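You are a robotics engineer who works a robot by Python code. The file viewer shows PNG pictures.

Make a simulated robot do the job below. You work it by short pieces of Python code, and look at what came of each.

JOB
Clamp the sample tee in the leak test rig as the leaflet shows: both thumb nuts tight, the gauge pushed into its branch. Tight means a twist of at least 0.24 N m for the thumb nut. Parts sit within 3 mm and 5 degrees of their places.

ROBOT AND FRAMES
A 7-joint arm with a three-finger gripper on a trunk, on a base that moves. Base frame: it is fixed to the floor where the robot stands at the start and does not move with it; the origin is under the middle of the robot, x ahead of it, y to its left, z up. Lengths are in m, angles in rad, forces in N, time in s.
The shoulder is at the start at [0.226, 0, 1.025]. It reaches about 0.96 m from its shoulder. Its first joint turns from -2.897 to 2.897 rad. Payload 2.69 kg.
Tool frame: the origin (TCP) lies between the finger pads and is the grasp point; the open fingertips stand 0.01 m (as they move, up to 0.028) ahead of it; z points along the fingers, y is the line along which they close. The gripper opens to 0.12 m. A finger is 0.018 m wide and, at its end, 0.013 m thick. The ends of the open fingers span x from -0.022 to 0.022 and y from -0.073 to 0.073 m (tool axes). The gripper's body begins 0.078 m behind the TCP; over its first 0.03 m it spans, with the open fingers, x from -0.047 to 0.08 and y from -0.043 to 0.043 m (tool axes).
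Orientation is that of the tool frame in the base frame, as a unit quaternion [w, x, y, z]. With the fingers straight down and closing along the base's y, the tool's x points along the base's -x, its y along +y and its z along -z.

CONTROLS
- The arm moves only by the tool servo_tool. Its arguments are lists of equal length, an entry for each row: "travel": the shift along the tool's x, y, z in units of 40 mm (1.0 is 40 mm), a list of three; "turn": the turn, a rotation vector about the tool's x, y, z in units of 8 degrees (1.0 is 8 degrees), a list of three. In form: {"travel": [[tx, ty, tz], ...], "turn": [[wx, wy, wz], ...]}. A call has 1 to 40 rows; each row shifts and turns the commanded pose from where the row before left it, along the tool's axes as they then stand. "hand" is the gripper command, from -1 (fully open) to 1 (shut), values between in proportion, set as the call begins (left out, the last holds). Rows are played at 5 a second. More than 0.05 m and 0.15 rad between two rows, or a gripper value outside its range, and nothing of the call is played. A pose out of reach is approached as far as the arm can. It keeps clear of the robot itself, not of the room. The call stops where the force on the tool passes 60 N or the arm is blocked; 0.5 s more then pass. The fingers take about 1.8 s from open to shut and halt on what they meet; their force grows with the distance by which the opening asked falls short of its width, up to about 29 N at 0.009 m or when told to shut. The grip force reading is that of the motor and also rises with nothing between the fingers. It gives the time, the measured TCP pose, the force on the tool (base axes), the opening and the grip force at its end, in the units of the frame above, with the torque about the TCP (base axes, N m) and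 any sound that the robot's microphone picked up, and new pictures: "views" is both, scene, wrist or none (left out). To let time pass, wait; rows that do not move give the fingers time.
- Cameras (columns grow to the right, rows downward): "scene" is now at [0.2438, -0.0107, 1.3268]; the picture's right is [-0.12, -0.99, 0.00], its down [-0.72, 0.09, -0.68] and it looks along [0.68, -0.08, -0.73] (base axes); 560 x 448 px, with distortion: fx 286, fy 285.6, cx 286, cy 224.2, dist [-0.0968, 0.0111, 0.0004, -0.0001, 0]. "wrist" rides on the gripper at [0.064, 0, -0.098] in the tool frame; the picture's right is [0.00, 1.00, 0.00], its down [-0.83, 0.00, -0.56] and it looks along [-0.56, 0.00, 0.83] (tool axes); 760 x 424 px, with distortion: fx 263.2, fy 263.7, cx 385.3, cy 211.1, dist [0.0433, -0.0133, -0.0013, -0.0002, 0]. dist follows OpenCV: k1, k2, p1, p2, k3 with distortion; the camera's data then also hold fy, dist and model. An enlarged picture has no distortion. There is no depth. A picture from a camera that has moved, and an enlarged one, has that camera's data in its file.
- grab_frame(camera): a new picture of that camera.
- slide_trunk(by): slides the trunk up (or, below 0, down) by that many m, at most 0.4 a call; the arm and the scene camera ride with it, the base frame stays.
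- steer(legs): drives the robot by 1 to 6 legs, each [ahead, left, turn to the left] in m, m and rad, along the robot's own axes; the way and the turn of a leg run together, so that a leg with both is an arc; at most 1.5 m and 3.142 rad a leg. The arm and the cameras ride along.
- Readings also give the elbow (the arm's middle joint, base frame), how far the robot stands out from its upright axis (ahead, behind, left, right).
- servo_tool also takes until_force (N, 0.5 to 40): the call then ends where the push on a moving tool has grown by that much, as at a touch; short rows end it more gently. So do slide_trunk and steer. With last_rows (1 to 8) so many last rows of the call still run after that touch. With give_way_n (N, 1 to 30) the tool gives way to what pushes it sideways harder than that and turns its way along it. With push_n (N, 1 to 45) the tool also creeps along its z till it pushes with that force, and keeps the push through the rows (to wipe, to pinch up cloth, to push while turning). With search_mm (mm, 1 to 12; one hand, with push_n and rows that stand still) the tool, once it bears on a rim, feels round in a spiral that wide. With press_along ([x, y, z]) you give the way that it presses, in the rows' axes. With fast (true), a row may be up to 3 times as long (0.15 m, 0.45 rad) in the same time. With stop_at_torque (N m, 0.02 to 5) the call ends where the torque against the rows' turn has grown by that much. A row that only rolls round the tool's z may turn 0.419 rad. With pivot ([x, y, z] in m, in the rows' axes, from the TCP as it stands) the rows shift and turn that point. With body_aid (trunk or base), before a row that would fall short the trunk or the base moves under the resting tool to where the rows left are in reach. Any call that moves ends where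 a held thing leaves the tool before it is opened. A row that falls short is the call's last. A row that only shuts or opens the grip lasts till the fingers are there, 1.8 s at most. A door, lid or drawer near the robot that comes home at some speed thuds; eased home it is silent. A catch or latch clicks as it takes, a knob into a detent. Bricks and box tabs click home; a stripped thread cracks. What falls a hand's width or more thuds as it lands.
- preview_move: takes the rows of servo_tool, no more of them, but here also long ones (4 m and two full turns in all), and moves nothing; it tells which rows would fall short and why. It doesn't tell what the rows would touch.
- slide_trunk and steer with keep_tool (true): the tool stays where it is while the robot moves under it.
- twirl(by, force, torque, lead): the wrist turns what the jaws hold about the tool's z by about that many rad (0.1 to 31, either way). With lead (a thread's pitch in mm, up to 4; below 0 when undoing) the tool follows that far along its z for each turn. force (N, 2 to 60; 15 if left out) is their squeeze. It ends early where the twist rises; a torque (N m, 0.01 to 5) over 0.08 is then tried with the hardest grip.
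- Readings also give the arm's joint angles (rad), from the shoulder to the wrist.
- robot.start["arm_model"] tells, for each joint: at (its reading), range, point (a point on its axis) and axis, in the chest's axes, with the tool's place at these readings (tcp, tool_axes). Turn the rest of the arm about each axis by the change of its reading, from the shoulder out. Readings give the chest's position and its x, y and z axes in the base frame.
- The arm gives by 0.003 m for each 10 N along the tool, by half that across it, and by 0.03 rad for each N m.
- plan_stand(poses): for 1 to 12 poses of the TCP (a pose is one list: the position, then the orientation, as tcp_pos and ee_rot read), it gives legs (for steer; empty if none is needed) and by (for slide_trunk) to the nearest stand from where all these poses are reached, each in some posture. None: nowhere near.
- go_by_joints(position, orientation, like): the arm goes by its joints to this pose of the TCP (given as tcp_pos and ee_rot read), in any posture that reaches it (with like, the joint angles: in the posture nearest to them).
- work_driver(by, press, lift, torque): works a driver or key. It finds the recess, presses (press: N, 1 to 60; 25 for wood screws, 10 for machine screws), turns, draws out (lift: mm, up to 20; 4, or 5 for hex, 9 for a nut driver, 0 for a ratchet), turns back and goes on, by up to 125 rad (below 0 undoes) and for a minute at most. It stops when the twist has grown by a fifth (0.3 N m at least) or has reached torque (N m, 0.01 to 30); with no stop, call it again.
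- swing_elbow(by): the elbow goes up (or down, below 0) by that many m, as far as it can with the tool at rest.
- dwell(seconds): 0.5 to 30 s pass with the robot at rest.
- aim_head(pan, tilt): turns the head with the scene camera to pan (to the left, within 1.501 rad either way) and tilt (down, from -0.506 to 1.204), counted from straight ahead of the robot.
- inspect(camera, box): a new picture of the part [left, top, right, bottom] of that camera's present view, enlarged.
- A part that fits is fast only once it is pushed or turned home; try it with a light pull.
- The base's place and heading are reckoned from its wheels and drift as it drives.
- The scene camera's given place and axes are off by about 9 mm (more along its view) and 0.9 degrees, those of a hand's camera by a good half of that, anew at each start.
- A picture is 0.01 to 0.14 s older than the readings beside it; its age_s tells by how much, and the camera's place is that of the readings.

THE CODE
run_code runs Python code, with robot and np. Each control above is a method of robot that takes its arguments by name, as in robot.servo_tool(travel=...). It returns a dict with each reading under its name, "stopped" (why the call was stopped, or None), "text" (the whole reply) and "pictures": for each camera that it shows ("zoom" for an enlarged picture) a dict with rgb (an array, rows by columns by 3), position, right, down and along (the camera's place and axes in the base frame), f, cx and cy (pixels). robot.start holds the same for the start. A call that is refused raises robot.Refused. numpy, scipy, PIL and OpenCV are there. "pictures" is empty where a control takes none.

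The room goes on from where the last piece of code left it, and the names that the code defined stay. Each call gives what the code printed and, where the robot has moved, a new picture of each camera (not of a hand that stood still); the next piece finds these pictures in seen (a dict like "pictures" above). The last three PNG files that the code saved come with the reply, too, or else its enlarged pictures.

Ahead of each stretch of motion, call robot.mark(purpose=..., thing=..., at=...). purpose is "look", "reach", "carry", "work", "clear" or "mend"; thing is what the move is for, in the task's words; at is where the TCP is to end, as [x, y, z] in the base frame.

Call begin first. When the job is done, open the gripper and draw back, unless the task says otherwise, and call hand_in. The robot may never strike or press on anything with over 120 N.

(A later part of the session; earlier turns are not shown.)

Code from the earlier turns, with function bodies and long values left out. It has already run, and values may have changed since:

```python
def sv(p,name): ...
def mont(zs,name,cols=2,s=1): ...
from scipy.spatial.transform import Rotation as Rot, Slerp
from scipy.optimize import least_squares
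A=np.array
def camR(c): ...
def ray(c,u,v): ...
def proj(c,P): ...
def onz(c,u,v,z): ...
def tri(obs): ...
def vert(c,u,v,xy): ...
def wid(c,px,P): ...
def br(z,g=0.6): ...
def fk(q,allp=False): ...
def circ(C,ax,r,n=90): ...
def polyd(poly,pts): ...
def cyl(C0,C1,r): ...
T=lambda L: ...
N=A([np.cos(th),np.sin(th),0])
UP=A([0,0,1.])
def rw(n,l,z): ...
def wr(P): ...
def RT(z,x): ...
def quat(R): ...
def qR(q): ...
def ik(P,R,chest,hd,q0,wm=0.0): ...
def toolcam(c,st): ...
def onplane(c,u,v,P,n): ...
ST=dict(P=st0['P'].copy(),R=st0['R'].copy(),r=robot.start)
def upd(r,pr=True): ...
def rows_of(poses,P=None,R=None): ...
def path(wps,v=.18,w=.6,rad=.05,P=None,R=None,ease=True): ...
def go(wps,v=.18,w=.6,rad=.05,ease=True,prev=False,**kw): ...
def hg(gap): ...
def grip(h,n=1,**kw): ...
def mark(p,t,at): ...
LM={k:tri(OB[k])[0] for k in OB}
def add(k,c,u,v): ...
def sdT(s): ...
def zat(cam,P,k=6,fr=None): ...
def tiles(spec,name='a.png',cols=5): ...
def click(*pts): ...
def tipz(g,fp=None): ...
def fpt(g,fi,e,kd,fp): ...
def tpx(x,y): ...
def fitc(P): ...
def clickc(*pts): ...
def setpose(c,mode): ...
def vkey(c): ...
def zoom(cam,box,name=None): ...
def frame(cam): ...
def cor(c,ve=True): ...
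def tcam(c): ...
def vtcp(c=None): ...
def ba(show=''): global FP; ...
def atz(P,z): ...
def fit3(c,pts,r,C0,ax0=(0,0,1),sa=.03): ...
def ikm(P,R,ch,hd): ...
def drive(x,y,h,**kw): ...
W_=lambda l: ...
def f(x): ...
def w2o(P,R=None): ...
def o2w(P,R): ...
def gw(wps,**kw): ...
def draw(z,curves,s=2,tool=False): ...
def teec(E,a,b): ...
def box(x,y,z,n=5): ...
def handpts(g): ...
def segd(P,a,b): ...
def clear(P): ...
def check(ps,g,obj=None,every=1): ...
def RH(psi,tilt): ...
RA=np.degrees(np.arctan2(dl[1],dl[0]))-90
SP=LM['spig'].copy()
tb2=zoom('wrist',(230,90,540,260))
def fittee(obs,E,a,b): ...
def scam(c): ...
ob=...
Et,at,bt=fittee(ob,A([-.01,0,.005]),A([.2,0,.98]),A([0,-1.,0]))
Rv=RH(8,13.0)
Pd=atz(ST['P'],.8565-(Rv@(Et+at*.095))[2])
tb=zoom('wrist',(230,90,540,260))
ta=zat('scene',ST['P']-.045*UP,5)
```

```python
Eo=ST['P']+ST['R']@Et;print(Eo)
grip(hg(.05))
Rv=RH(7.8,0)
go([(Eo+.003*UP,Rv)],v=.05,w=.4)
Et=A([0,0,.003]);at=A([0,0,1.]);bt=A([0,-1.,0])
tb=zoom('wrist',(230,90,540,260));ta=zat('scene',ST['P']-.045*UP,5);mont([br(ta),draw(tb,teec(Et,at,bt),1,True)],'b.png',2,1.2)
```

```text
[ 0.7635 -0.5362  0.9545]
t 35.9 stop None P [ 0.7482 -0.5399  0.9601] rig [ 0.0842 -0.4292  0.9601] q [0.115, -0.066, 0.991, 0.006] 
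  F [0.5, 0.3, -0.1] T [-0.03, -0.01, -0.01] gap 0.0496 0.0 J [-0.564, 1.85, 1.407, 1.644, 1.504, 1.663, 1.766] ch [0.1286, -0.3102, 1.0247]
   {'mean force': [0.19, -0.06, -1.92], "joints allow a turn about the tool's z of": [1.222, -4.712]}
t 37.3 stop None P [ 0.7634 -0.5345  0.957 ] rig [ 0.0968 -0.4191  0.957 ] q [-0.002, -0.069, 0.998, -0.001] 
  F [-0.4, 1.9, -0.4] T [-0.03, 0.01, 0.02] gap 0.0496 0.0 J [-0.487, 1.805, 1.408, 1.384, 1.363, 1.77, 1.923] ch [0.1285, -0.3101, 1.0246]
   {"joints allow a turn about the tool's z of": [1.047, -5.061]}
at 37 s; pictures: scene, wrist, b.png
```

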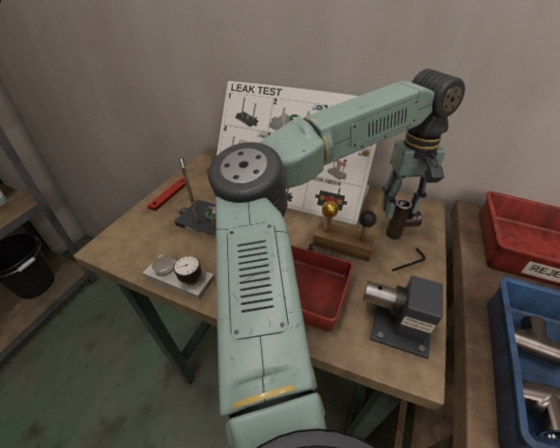

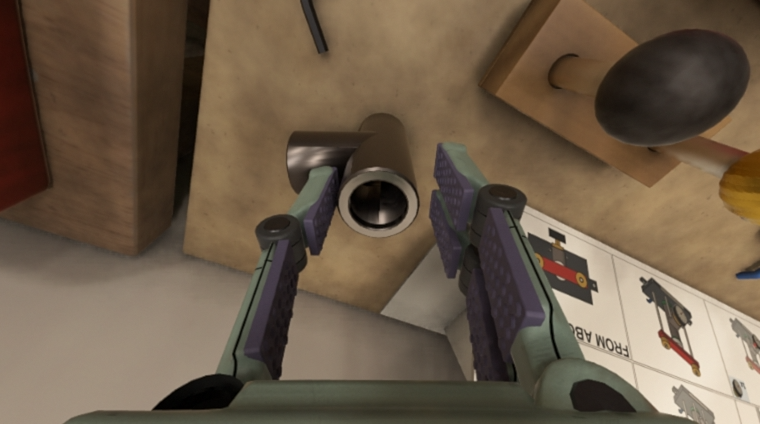

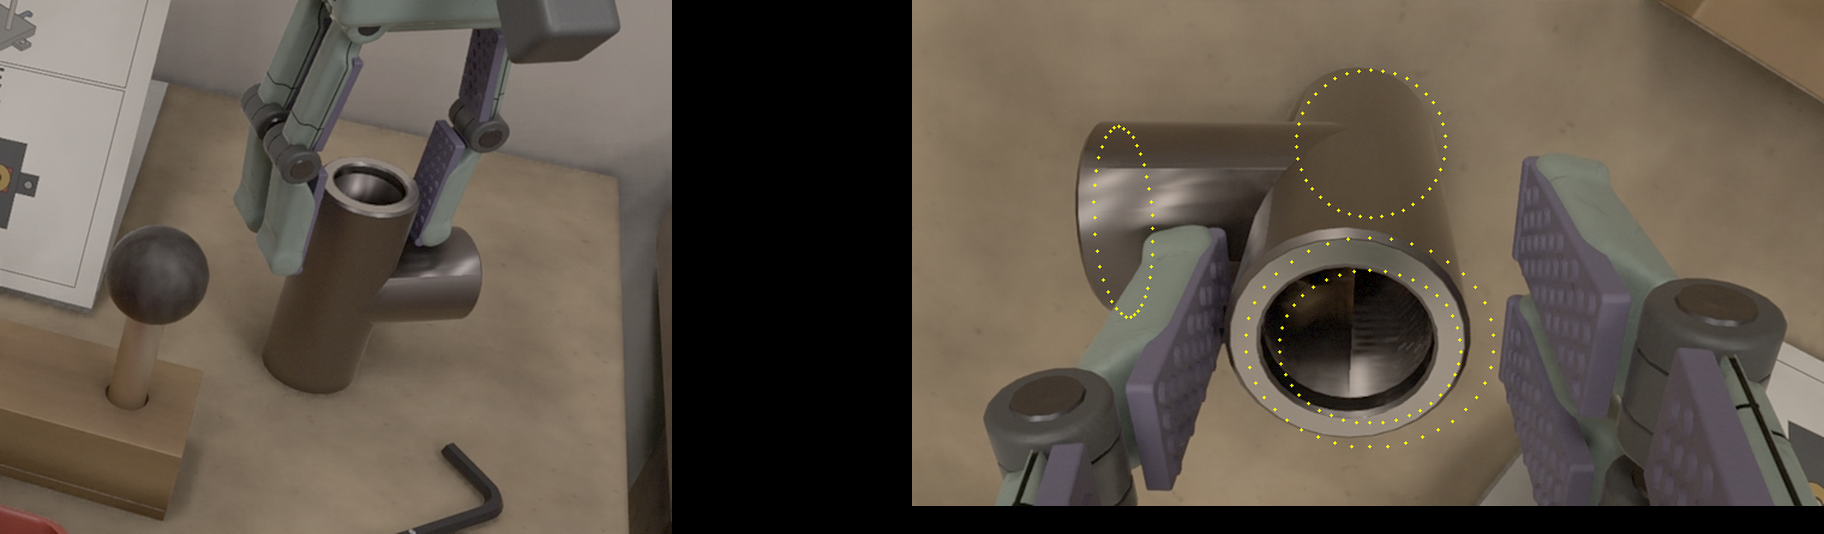

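```python
go([(ST['P']+ST['R']@A([.0005,-.0033,0]),ST['R'])],hand=1);grip(1,3)
tb=zoom('wrist',(230,90,540,260));mont([draw(tb,teec(Et,at,bt),1,True)],'b.png',1,1.2)
teeP=np.vstack([circ(Et+at*s,at,.019,12) for s in np.linspace(0,.095,8)]+[circ(Et+at*.0477+bt*s,bt,.019,12) for s in(.02,.03,.04,.05)])
Rpl=RH(RA+270,0);Pe=atz(SP,1.03)
wp=[(rw(.09,-.428,1.0),RH(8,0)),(rw(.0,-.44,1.075),RH(45,0)),(rw(-.09,-.38,1.08),RH(105,0)),(rw(-.125,-.22,1.075),RH(180,0)),(rw(-.115,-.07,1.08),RH(238,0)),(rw(-.07,0,1.08),Rpl),(atz(Pe,1.075),Rpl),(Pe,Rpl)]
ps=path([w2o(*w) for w in wp],v=.18,w=.72);check(ps,.038,teeP,2);gw(wp,w=.72,prev=True)
```

```text
t 38.4 stop None P [ 0.7635 -0.5376  0.9555] rig [ 0.0979 -0.422   0.9555] q [-0.003, -0.068, 0.998, 0.001] 
  F [-0.7, 0.1, -1.2] T [0.04, 0.06, -0.01] gap 0.0381 28.9 J [-0.475, 1.806, 1.412, 1.372, 1.363, 1.772, 1.925] ch [0.1287, -0.3102, 1.0246]
   {"joints allow a turn about the tool's z of": [1.047, -5.061]}
t 39.1 stop None P [ 0.7636 -0.5376  0.9555] rig [ 0.098  -0.422   0.9555] q [-0.003, -0.068, 0.998, 0.0] 
  F [-1.3, 0.1, -0.7] T [0.0, 0.08, -0.05] gap 0.0381 28.8 J [-0.476, 1.806, 1.412, 1.372, 1.363, 1.772, 1.925] ch [0.1287, -0.3102, 1.0246]
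   {'mean force': [-0.77, 0.07, 0.08], "joints allow a turn about the tool's z of": [1.047, -5.061]}
0 [ 0.096 -0.425  0.969] [-0.48  1.87  1.45  1.37  1.29  1.74  1.93] 0.0 ('knob', 44) ('bench', 11)
2 [ 0.072 -0.43   1.015] [-0.51  1.94  1.4   1.41  1.22  1.79  1.76] 0.0 ('knob', 49) ('knob', 55)
4 [ 0.032 -0.435  1.048] [-0.58  1.99  1.32  1.51  1.16  1.83  1.4 ] 0.0 ('knob', 56) ('knob', 41)
6 [-0.005 -0.431  1.069] [-0.66  2.01  1.24  1.61  1.1   1.85  1.06] 0.0 ('knob', 80) ('knob', 38)
8 [-0.029 -0.42   1.076] [-0.72  2.02  1.19  1.68  1.06  1.86  0.76] 0.0 ('knob', 88) ('knob', 39)
10 [-0.053 -0.405  1.078] [-0.81  2.02  1.14  1.76  1.03  1.86  0.47] 0.0 ('knob', 86) ('knob', 45)
12 [-0.073 -0.386  1.079] [-0.89  2.01  1.11  1.82  1.    1.86  0.2 ] 0.0 ('knob', 91) ('knob', 47)
14 [-0.09  -0.362  1.079] [-0.99  2.01  1.08  1.87  0.98  1.86 -0.05] 0.0 ('knob', 100) ('knob', 64)
16 [-0.101 -0.33   1.078] [-1.09  2.01  1.07  1.89  0.97  1.86 -0.25] 0.0 ('gold', 112) ('gold', 77)
18 [-0.109 -0.295  1.077] [-1.18  2.01  1.07  1.89  0.97  1.86 -0.44] 0.0 ('gold', 119) ('gold', 85)
20 [-0.116 -0.261  1.076] [-1.26  2.01  1.08  1.88  0.98  1.85 -0.63] 0.0 ('gold', 121) ('gold', 92)
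22 [-0.121 -0.226  1.076] [-1.33  2.01  1.09  1.86  0.99  1.85 -0.81] 0.0 ('gold', 121) ('gold', 106)
24 [-0.122 -0.186  1.076] [-1.39  2.01  1.12  1.8   1.02  1.86 -0.97] 0.0 ('gold', 135) ('bench', 118)
26 [-0.12  -0.144  1.078] [-1.42  2.02  1.17  1.72  1.05  1.86 -1.13] 0.0 ('studR', 105) ('studR', 107)
28 [-0.117 -0.102  1.079] [-1.42  2.02  1.21  1.62  1.08  1.87 -1.29] 0.0 ('studR', 67) ('studR', 81)
30 [-0.104 -0.056  1.08 ] [-1.39  2.03  1.28  1.47  1.13  1.88 -1.42] 0.0 ('studR', 51) ('pinR', 56)
32 [-0.062 -0.002  1.079] [-1.22  2.03  1.41  1.15  1.2   1.89 -1.41] 0.0 ('studR', 38) ('pinR', 42)
34 [-0.022  0.002  1.044] [-1.11  1.99  1.49  1.07  1.24  1.84 -1.4 ] 0.0 ('studR', 36) ('pinL', 23)
35 [-0.022  0.002  1.03 ] [-1.13  1.97  1.49  1.1   1.24  1.82 -1.41] 0.0 ('studR', 36) ('pinL', 21)
36 rows: every row is in reach
at 39 s; pictures: scene, wrist, b.png
```

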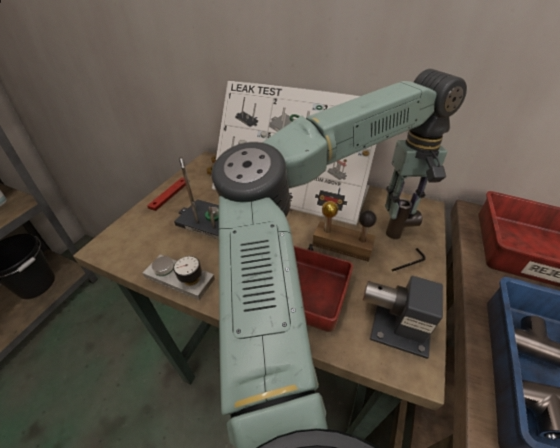

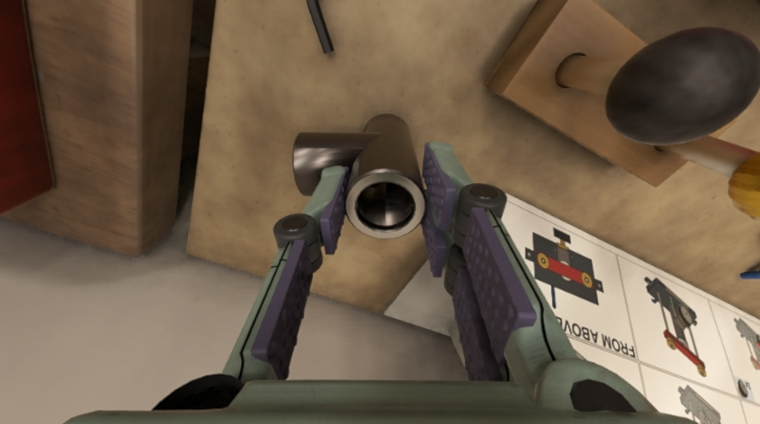

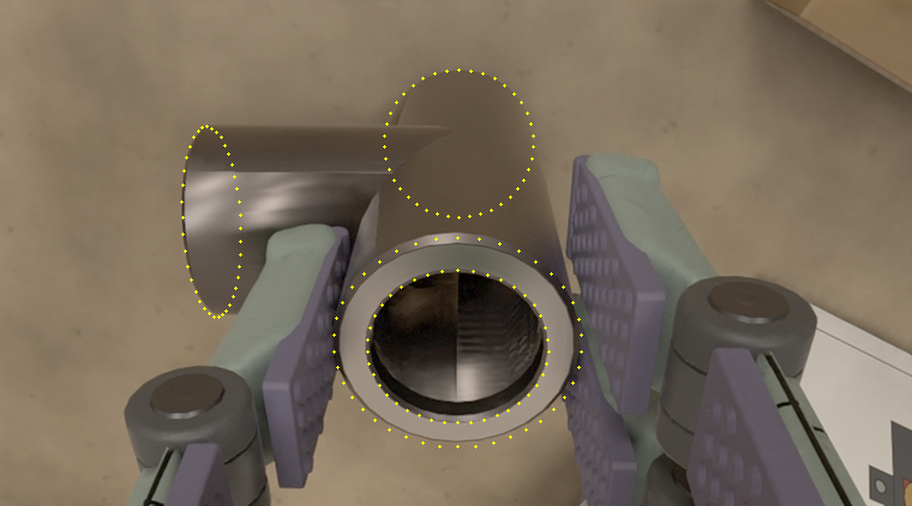

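```python
mark('carry','sample tee',w2o(atz(SP,.981)))
gw(wp,w=.72)
tb=zoom('wrist',(230,70,540,260));ta=zat('scene',atz(SP,.96),3.2);mont([br(ta),draw(tb,teec(Et,at,bt),1,True)],'b.png',1,2)
tiles({'wrist':'scrL scrR pinL:100 pinR:100 studL:200 studR:200 leafBL gauge','scene':'spig studL studR pinR'},cols=6)
```

```text
t 47.2 stop None P [ 0.7848 -0.0941  1.0298] rig [-0.0256  0.0044  1.0298] q [0.003, 0.812, 0.583, 0.004] 
  F [-0.3, -0.6, -4.9] T [0.01, -0.05, 0.0] gap 0.0381 29.0 J [-1.145, 1.95, 1.445, 1.122, 1.274, 1.829, -1.431] ch [0.1289, -0.3101, 1.0242]
   {"joints allow a turn about the tool's z of": [4.363, -1.571]}
at 47 s; pictures: scene, wrist, b.png, a.png
```

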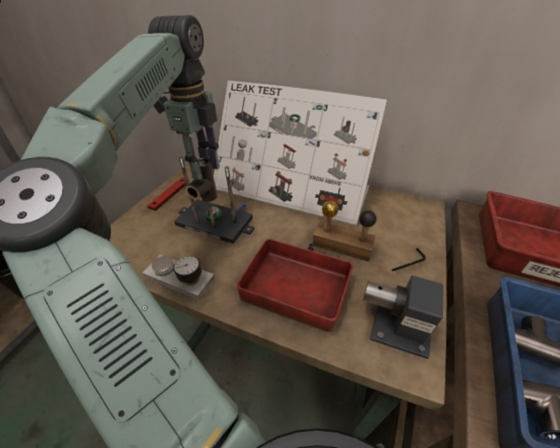

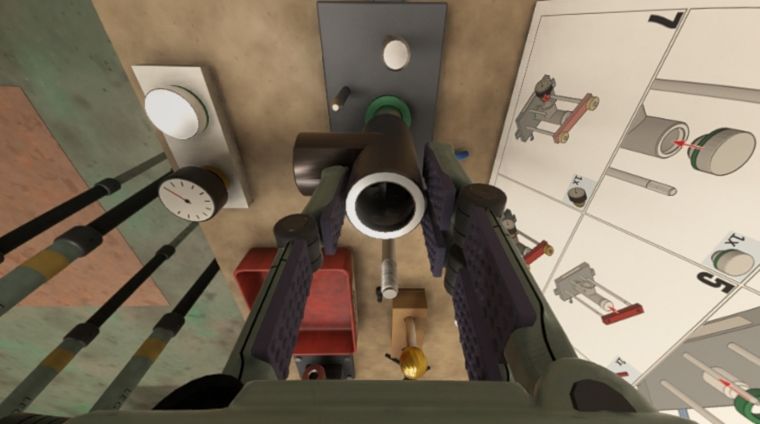

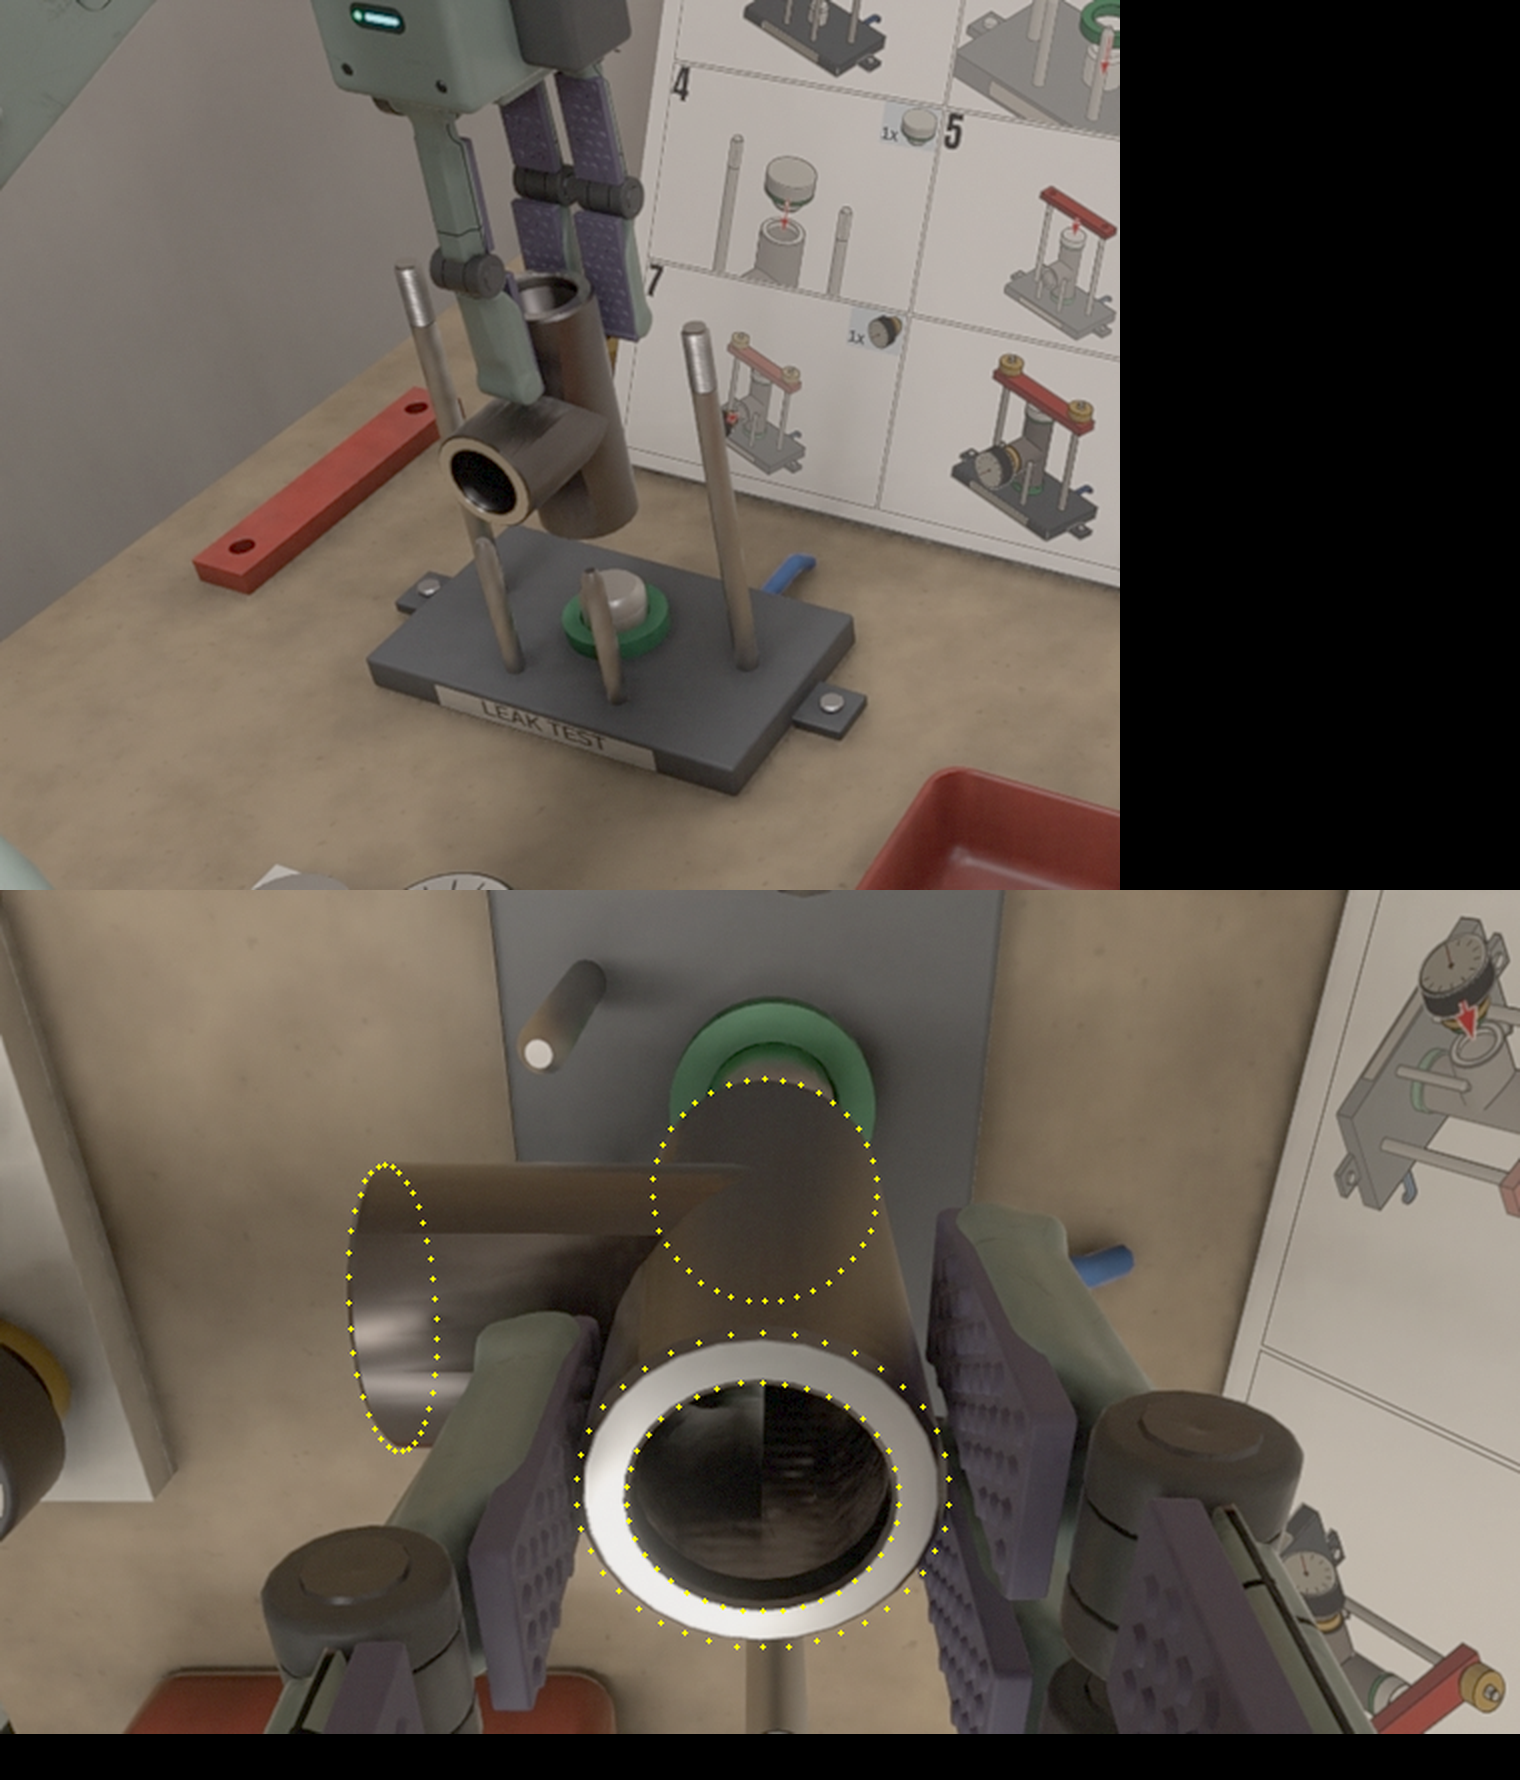

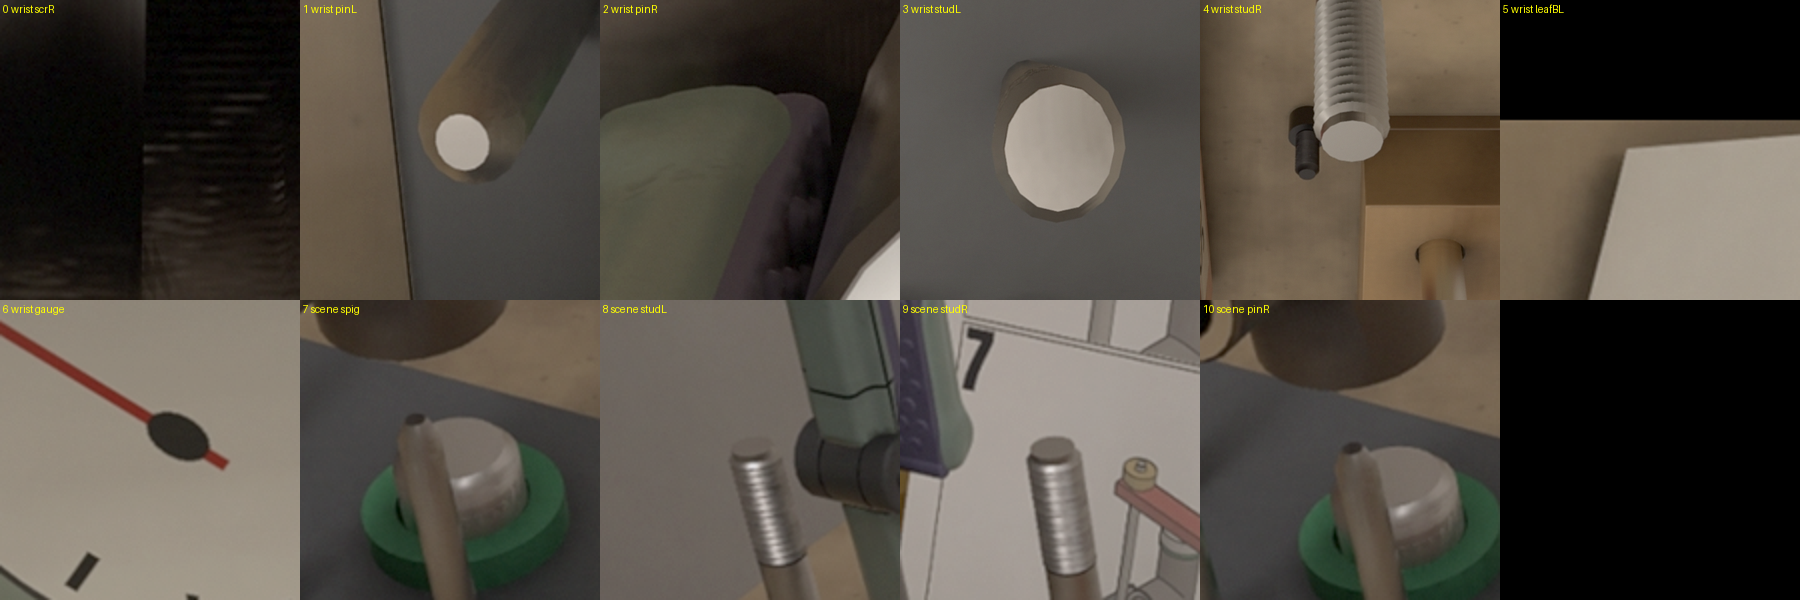

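```python
click((462,142),(1059.5,148),(1352,141),(1626,148),(178,436),(752,447),(1052,447),(1353,448))
add('scrR',ta,832/2,701/2);add('scrL',ta,430/2,585/2);add('barN',ta,242/2,546/2)
ba('spig studL studR pinL pinR gauge plug')
SP=LM['spig'].copy();p,R=vtcp();print(wr(p),wr(o2w(ST['P'],ST['R'])[0]),Rot.from_matrix(R@Rpl.T).as_rotvec(),'bottom',wr(p+R@(Et+at*.095)))
def gv(wps,**kw):
    p,R=vtcp();p0,R0_=o2w(ST['P'],ST['R']);dR=R0_@R.T
    return gw([(w[0]+p0-p,dR@w[1]) if isinstance(w,tuple) else w+p0-p for w in wps],**kw)
if np.linalg.norm((p-SP)[:2])<.005:
    gv([(atz(SP,1.02),Rpl),(atz(SP,.978),Rpl)],v=.024,rad=.002,until_force=8,ease=False)
tb=zoom('wrist',(230,70,540,260));ta=zat('scene',atz(SP,.93),5);mont([br(ta),draw(tb,teec(Et,at,bt),1,True)],'b.png',2,1.2)
```

```text
cost 39.1 cal [[0.4, -1.6, -1.2, 1.6, -4.4, -1.4], [-3.6, 3.6, 2.9, -1.8, -1.8, -0.7]] 
sd [[-0.3, -2.3, 0.5]] ve max [0.5 0.7 1.  1.3 0.6 0.9]
gauge [-0.2073 -0.0627  0.9172] [0.4 0.3 0.7] [0.2 0.2 0.1 0.1 0.4 0.1 0.2 0.2 0.2]
plug [-0.2085  0.007   0.8915] [0.6 0.4 1. ] [0.2 0.3 0.1 0.7]
spig [-0.0223  0.002   0.8971] [0.4 0.3 0.7] [0.8 0.6 0.1 0.8 0.1 0. ]
studL [-0.0223  0.062   1.0277] [0.5 0.4 0.6] [0.3 0.2 0.2 0.2 0.1 0.  0.3]
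studR [-0.0224 -0.0579  1.0277] [0.5 0.4 0.6] [0.6 0.4 0.1 0.3 0.  0.1]
pinL [-0.0593  0.026   0.9385] [0.4 0.3 0.6] [0.3 0.2 0.  0.1 0.2 0. ]
pinR [-0.0594 -0.0221  0.9385] [0.4 0.3 0.6] [0.2 0.2 0.1 0.  0.  0. ]
[-0.0253  0.002   1.0314] [-0.0252  0.0022  1.0298] [-0.0013 -0.0104  0.0087] bottom [-0.0243  0.0022  0.9334]
t 49.9 stop None P [ 0.7862 -0.0962  0.9805] rig [-0.0236  0.0029  0.9805] q [0.0, 0.815, 0.58, -0.002] 
  F [-0.8, -0.4, -0.2] T [0.05, 0.06, 0.01] gap 0.0381 28.6 J [-1.162, 1.885, 1.484, 1.197, 1.302, 1.765, -1.456] ch [0.1284, -0.3102, 1.0244]
   {"joints allow a turn about the tool's z of": [4.363, -1.571]}
at 50 s; pictures: scene, wrist, b.png
```

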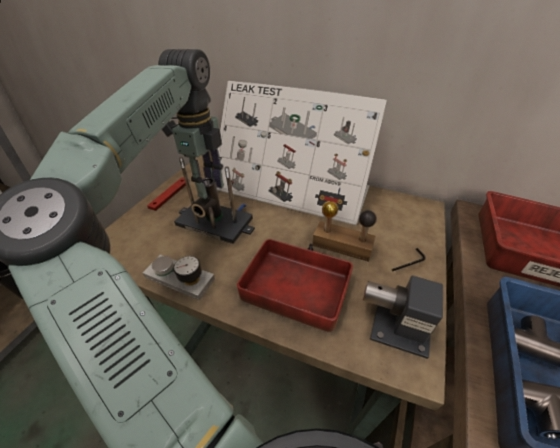

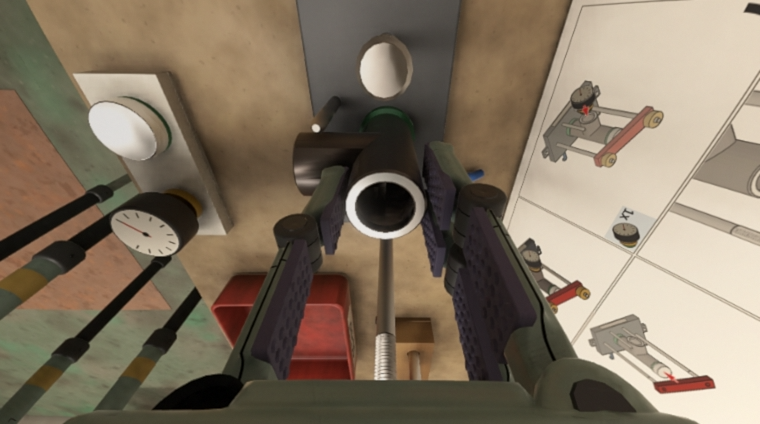

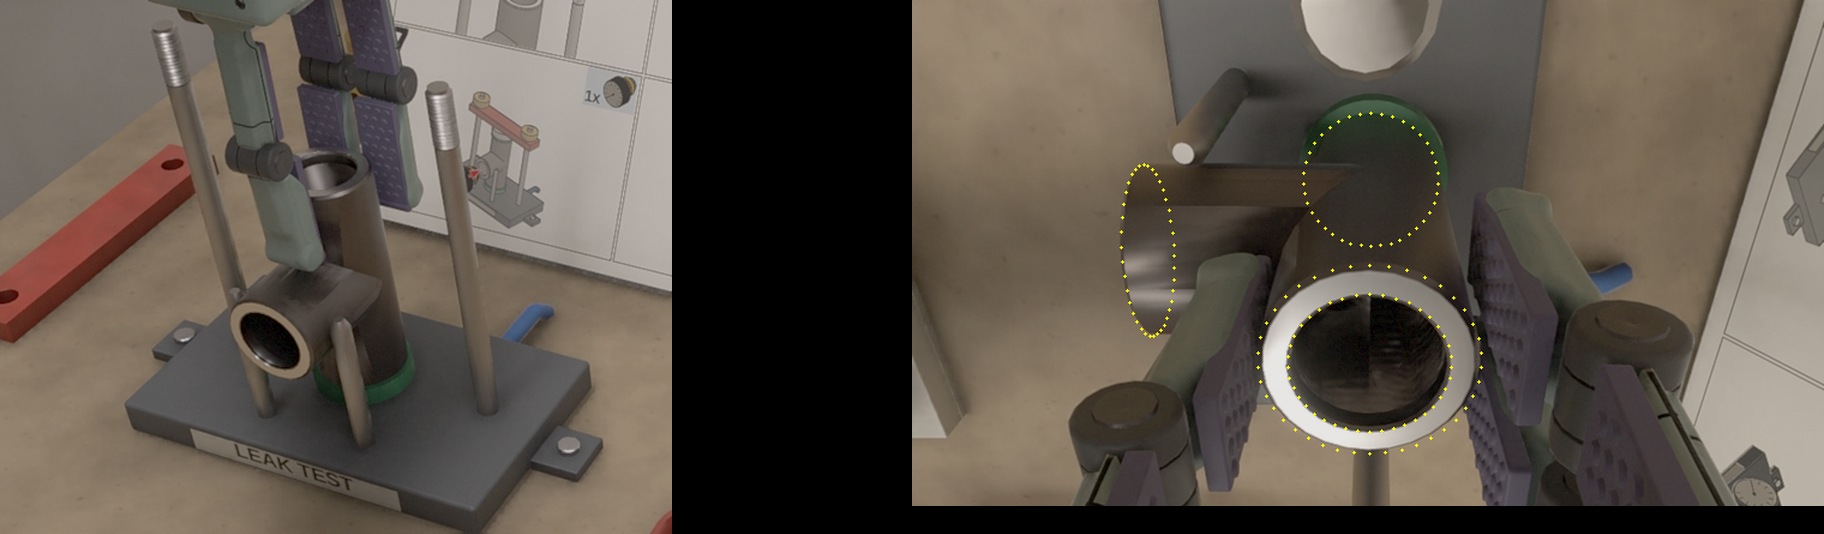

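```python
mark('clear','sample tee',atz(ST['P'],1.03))
grip(hg(.058))
PL=LM['plug'].copy();mark('reach','plug',w2o(atz(PL,.9055)))
gw([atz(SP,1.04),atz(PL,1.02),(atz(PL,.94),Rpl)],rad=.03)
tb=zoom('wrist',(230,70,540,260));ta=zat('scene',atz(SP,.93),5);mont([draw(ta,teec(atz(SP,.978),-UP,-N),1),draw(tb,[circ(PL,UP,.021,40),circ(atz(PL,.8745),UP,.021,40)],1)],'b.png',2,1.2)
tiles({'wrist':'holdFL holdBL gauge'},cols=6)
```

```text
t 51.5 stop None P [ 0.7866 -0.0961  0.9807] rig [-0.0233  0.0031  0.9807] q [-0.001, 0.815, 0.579, -0.003] 
  F [-0.3, -0.2, 0.2] T [-0.03, 0.03, 0.0] gap 0.0577 0.1 J [-1.159, 1.885, 1.485, 1.19, 1.302, 1.768, -1.452] ch [0.1285, -0.3102, 1.0243]
   {'mean force': [-0.13, -0.06, -1.22], "joints allow a turn about the tool's z of": [4.363, -1.571]}
t 54.1 stop None P [ 0.613  -0.0292  0.9369] rig [-0.2092  0.0102  0.9369] q [-0.001, 0.815, 0.579, -0.001] 
  F [-0.6, 0.2, 0.3] T [0.0, 0.02, 0.0] gap 0.0577 0.1 J [-1.723, 1.815, 1.384, 1.78, 1.292, 1.698, -1.478] ch [0.1279, -0.3106, 1.0245]
   {"joints allow a turn about the tool's z of": [4.538, -1.571]}
at 54 s; pictures: scene, wrist, b.png, a.png
```

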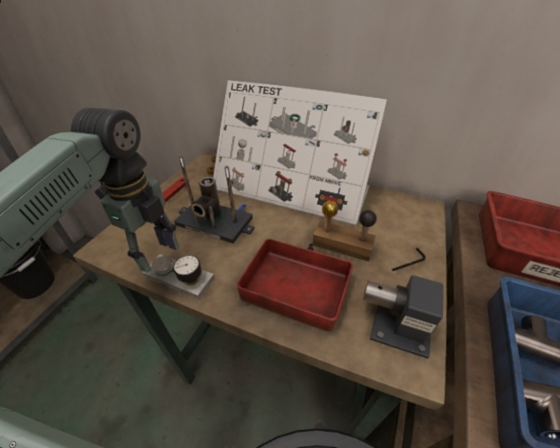

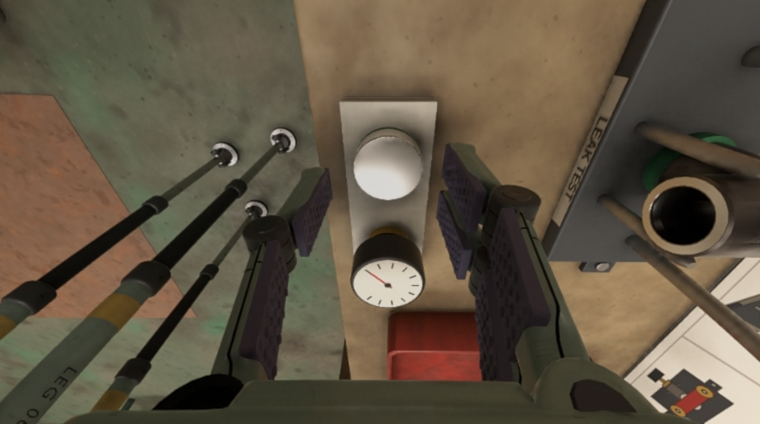

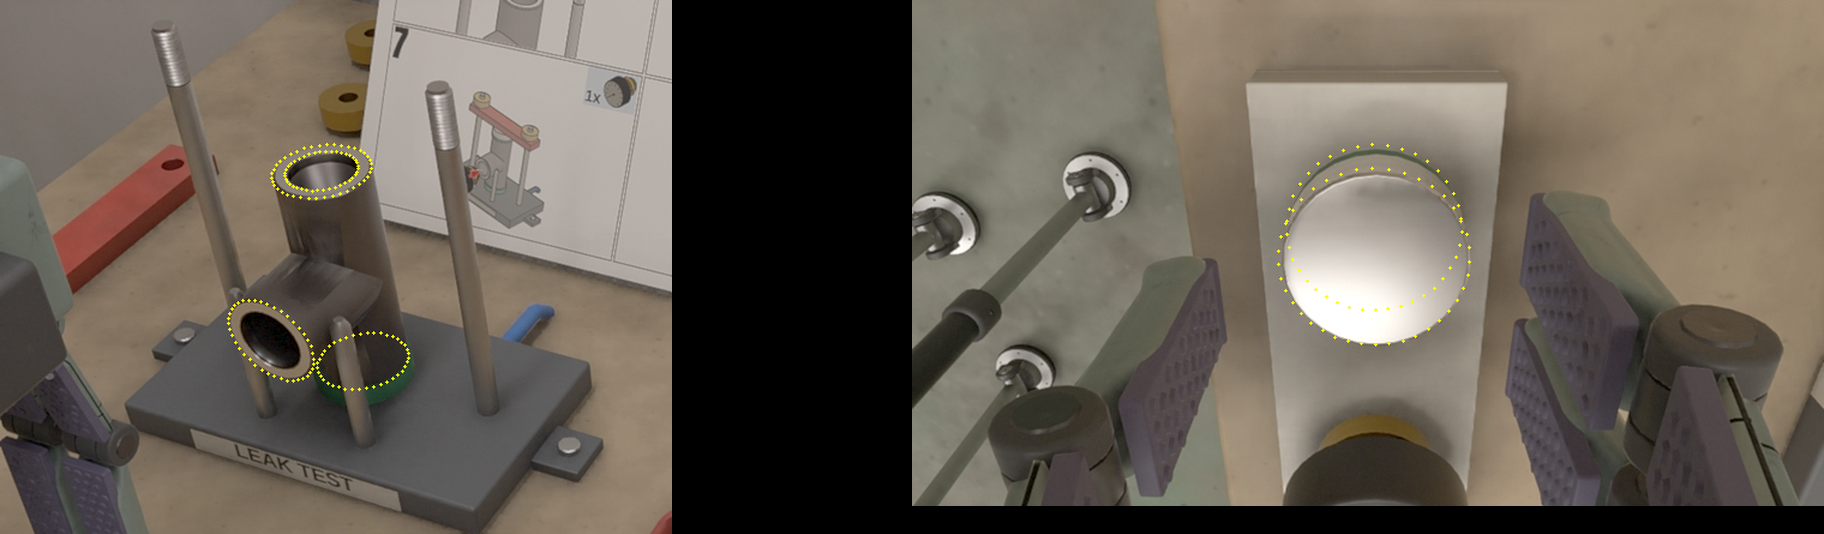

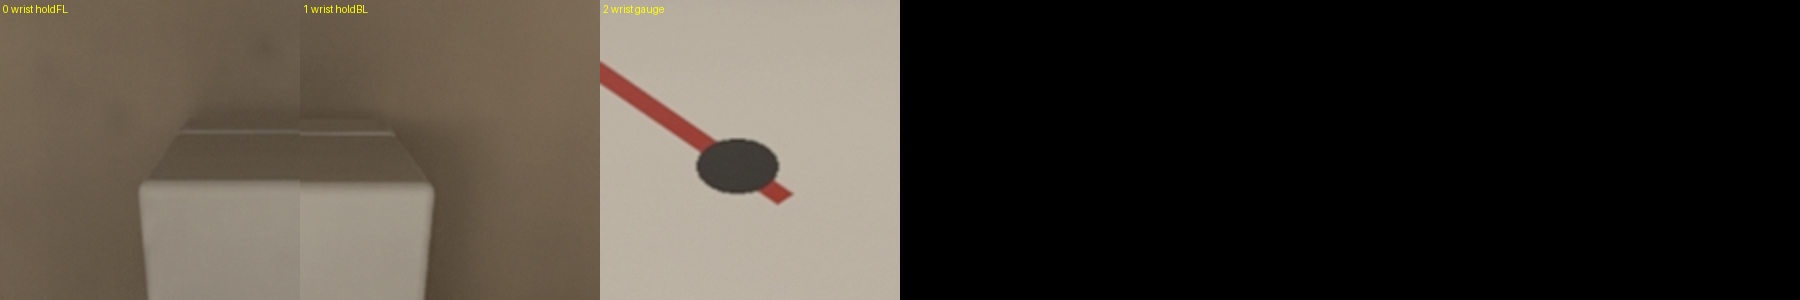

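```python
click((138,183),(434,184),(738,166))
C,r_=fitc([onz(cor(tb),*q,LM['plug'][2]) for q in (A([(1284,258),(1468,258),(1376,176),(1376,344)])-[912,0])/1.2]);add('plug',tb,*proj(cor(tb),C)[0]);print(r_)
LM['teeT']=atz(SP,.978);add('teeT',ta,322/1.2,170.5/1.2)
ba('plug gauge spig');PL=LM['plug'].copy()
zb=zat('wrist',atz(SP,.93)-.05*N,3.5);mont([draw(zb,teec(atz(SP,.978),-UP,-N)+[circ(atz(SP,.9305)-.0497*N,N,.0139,40)],2)],'a.png',1)
r=gv([(atz(PL,.925),Rpl),(atz(PL,.9055),Rpl)],v=.06,rad=.005)
grip(1,2)
tb=zoom('wrist',(290,110,480,240));mont([draw(tb,[circ([0,0,.014],UP,.02,40)],1,True)],'b.png',1,1.2)
```

```text
0.020188988490875196
cost 44.2 cal [[0.5, -1.6, -1.3, 1.5, -4.4, -1.7], [-3.5, 3.7, 2.9, -1.6, -1.9, -1.0]] 
sd [[-0.1, -1.9, 0.2]] ve max [0.5 1.1 1.  1.4 0.5 0.8]
gauge [-0.2075 -0.0627  0.9175] [0.4 0.3 0.6] [0.2 0.2 0.1 0.  0.4 0.  0.1 0.2 0.2 0.1]
plug [-0.2079  0.0072  0.891 ] [0.4 0.4 0.7] [0.  0.2 0.6 0.3 0.3]
spig [-0.0224  0.002   0.8972] [0.4 0.3 0.7] [0.8 0.5 0.1 0.8 0.1 0. ]
t 55.6 stop None P [ 0.6131 -0.0297  0.9061] rig [-0.2089  0.0098  0.9061] q [-0.001, 0.815, 0.579, -0.001] 
  F [-0.8, -0.7, -0.6] T [-0.01, -0.02, 0.04] gap 0.0577 0.1 J [-1.724, 1.778, 1.429, 1.813, 1.335, 1.656, -1.492] ch [0.1278, -0.3106, 1.0245]
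   {"joints allow a turn about the tool's z of": [4.538, -1.571]}
t 56.7 stop None P [ 0.6131 -0.0296  0.9061] rig [-0.209   0.0098  0.9061] q [-0.001, 0.815, 0.579, 0.0] 
  F [0.8, -0.3, 0.8] T [-0.01, -0.01, 0.0] gap 0.0409 29.1 J [-1.724, 1.778, 1.429, 1.813, 1.335, 1.655, -1.492] ch [0.1279, -0.3106, 1.0245]
   {'mean force': [-0.1, -0.07, 0.2], "joints allow a turn about the tool's z of": [4.538, -1.571]}
at 57 s; pictures: scene, wrist, a.png, b.png
```

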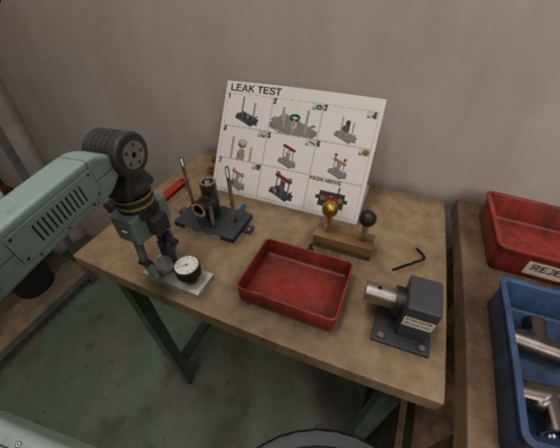

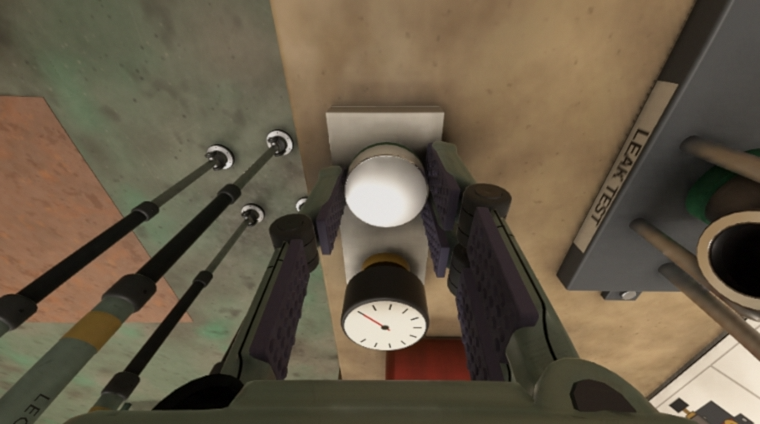

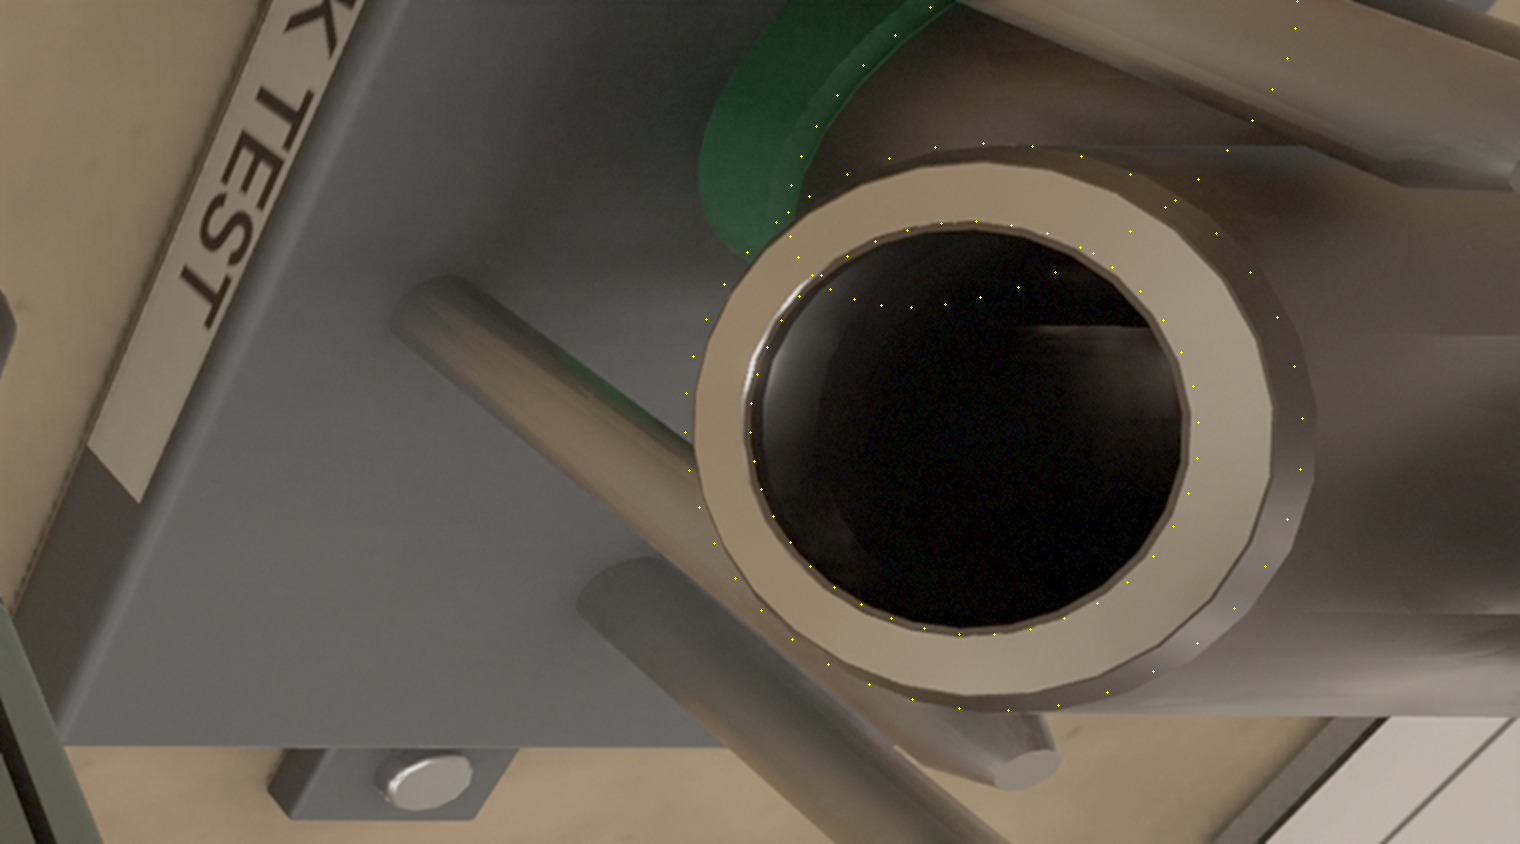

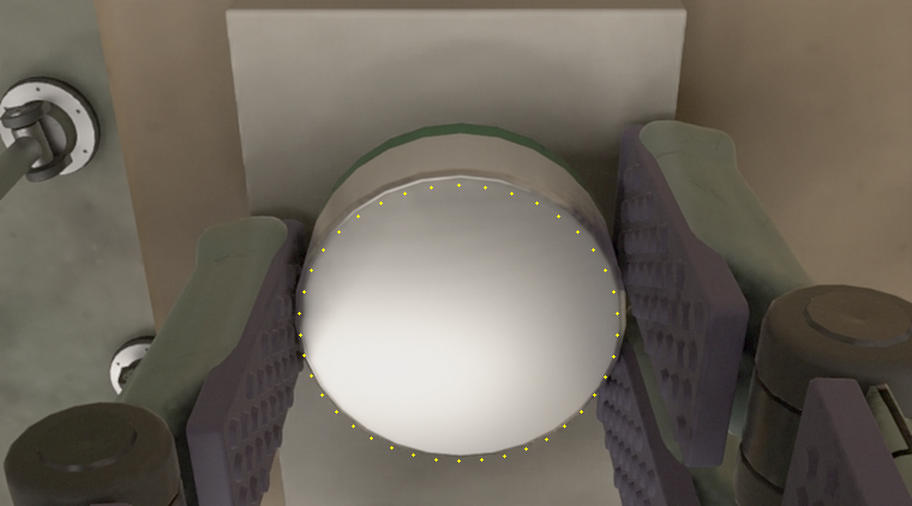

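```python
add('pinR',zb,1026/2,769/2);add('scrR',zb,430/2,783/2)
LM['branch']=atz(SP,.9305)-.0497*N
C,ax,fu=fit3(cor(zb),A([(742,420),(1192,420),(965,221),(975,637)])/2,.0139,LM['branch'],N,.01);add('branch',zb,*proj(cor(zb),C)[0]);print(wr(C));add('branch',ta,270.5/1.2,340/1.2)
mark('carry','plug',w2o(atz(SP,1.01)))
gw([o2w(atz(ST['P'],.95),ST['R']),atz(PL+.06*N,1.06),atz(SP,1.06),(atz(SP,1.035),Rpl)],rad=.04,v=.16)
tb=zoom('wrist',(290,90,480,240));ta=zat('scene',atz(SP,.99),6);mont([draw(ta,[circ(atz(SP,.978),UP,.0139,40)],2),draw(tb,[circ([0,0,.015],UP,.0202,40)],2,True)],'b.png',1)
tiles({'wrist':'pinL:100 studL:200 studR:200 gauge holdBL'},cols=6)
```

```text
[-0.0734  0.0024  0.9313]
t 59.5 stop None P [ 0.7885 -0.0959  1.0352] rig [-0.0215  0.0039  1.0352] q [0.001, 0.813, 0.582, 0.003] 
  F [0.0, -0.5, -2.5] T [-0.02, 0.05, 0.0] gap 0.0409 28.5 J [-1.121, 1.969, 1.471, 1.087, 1.255, 1.831, -1.419] ch [0.1279, -0.3104, 1.0245]
   {"joints allow a turn about the tool's z of": [4.363, -1.571]}
at 59 s; pictures: scene, wrist, b.png, a.png
```

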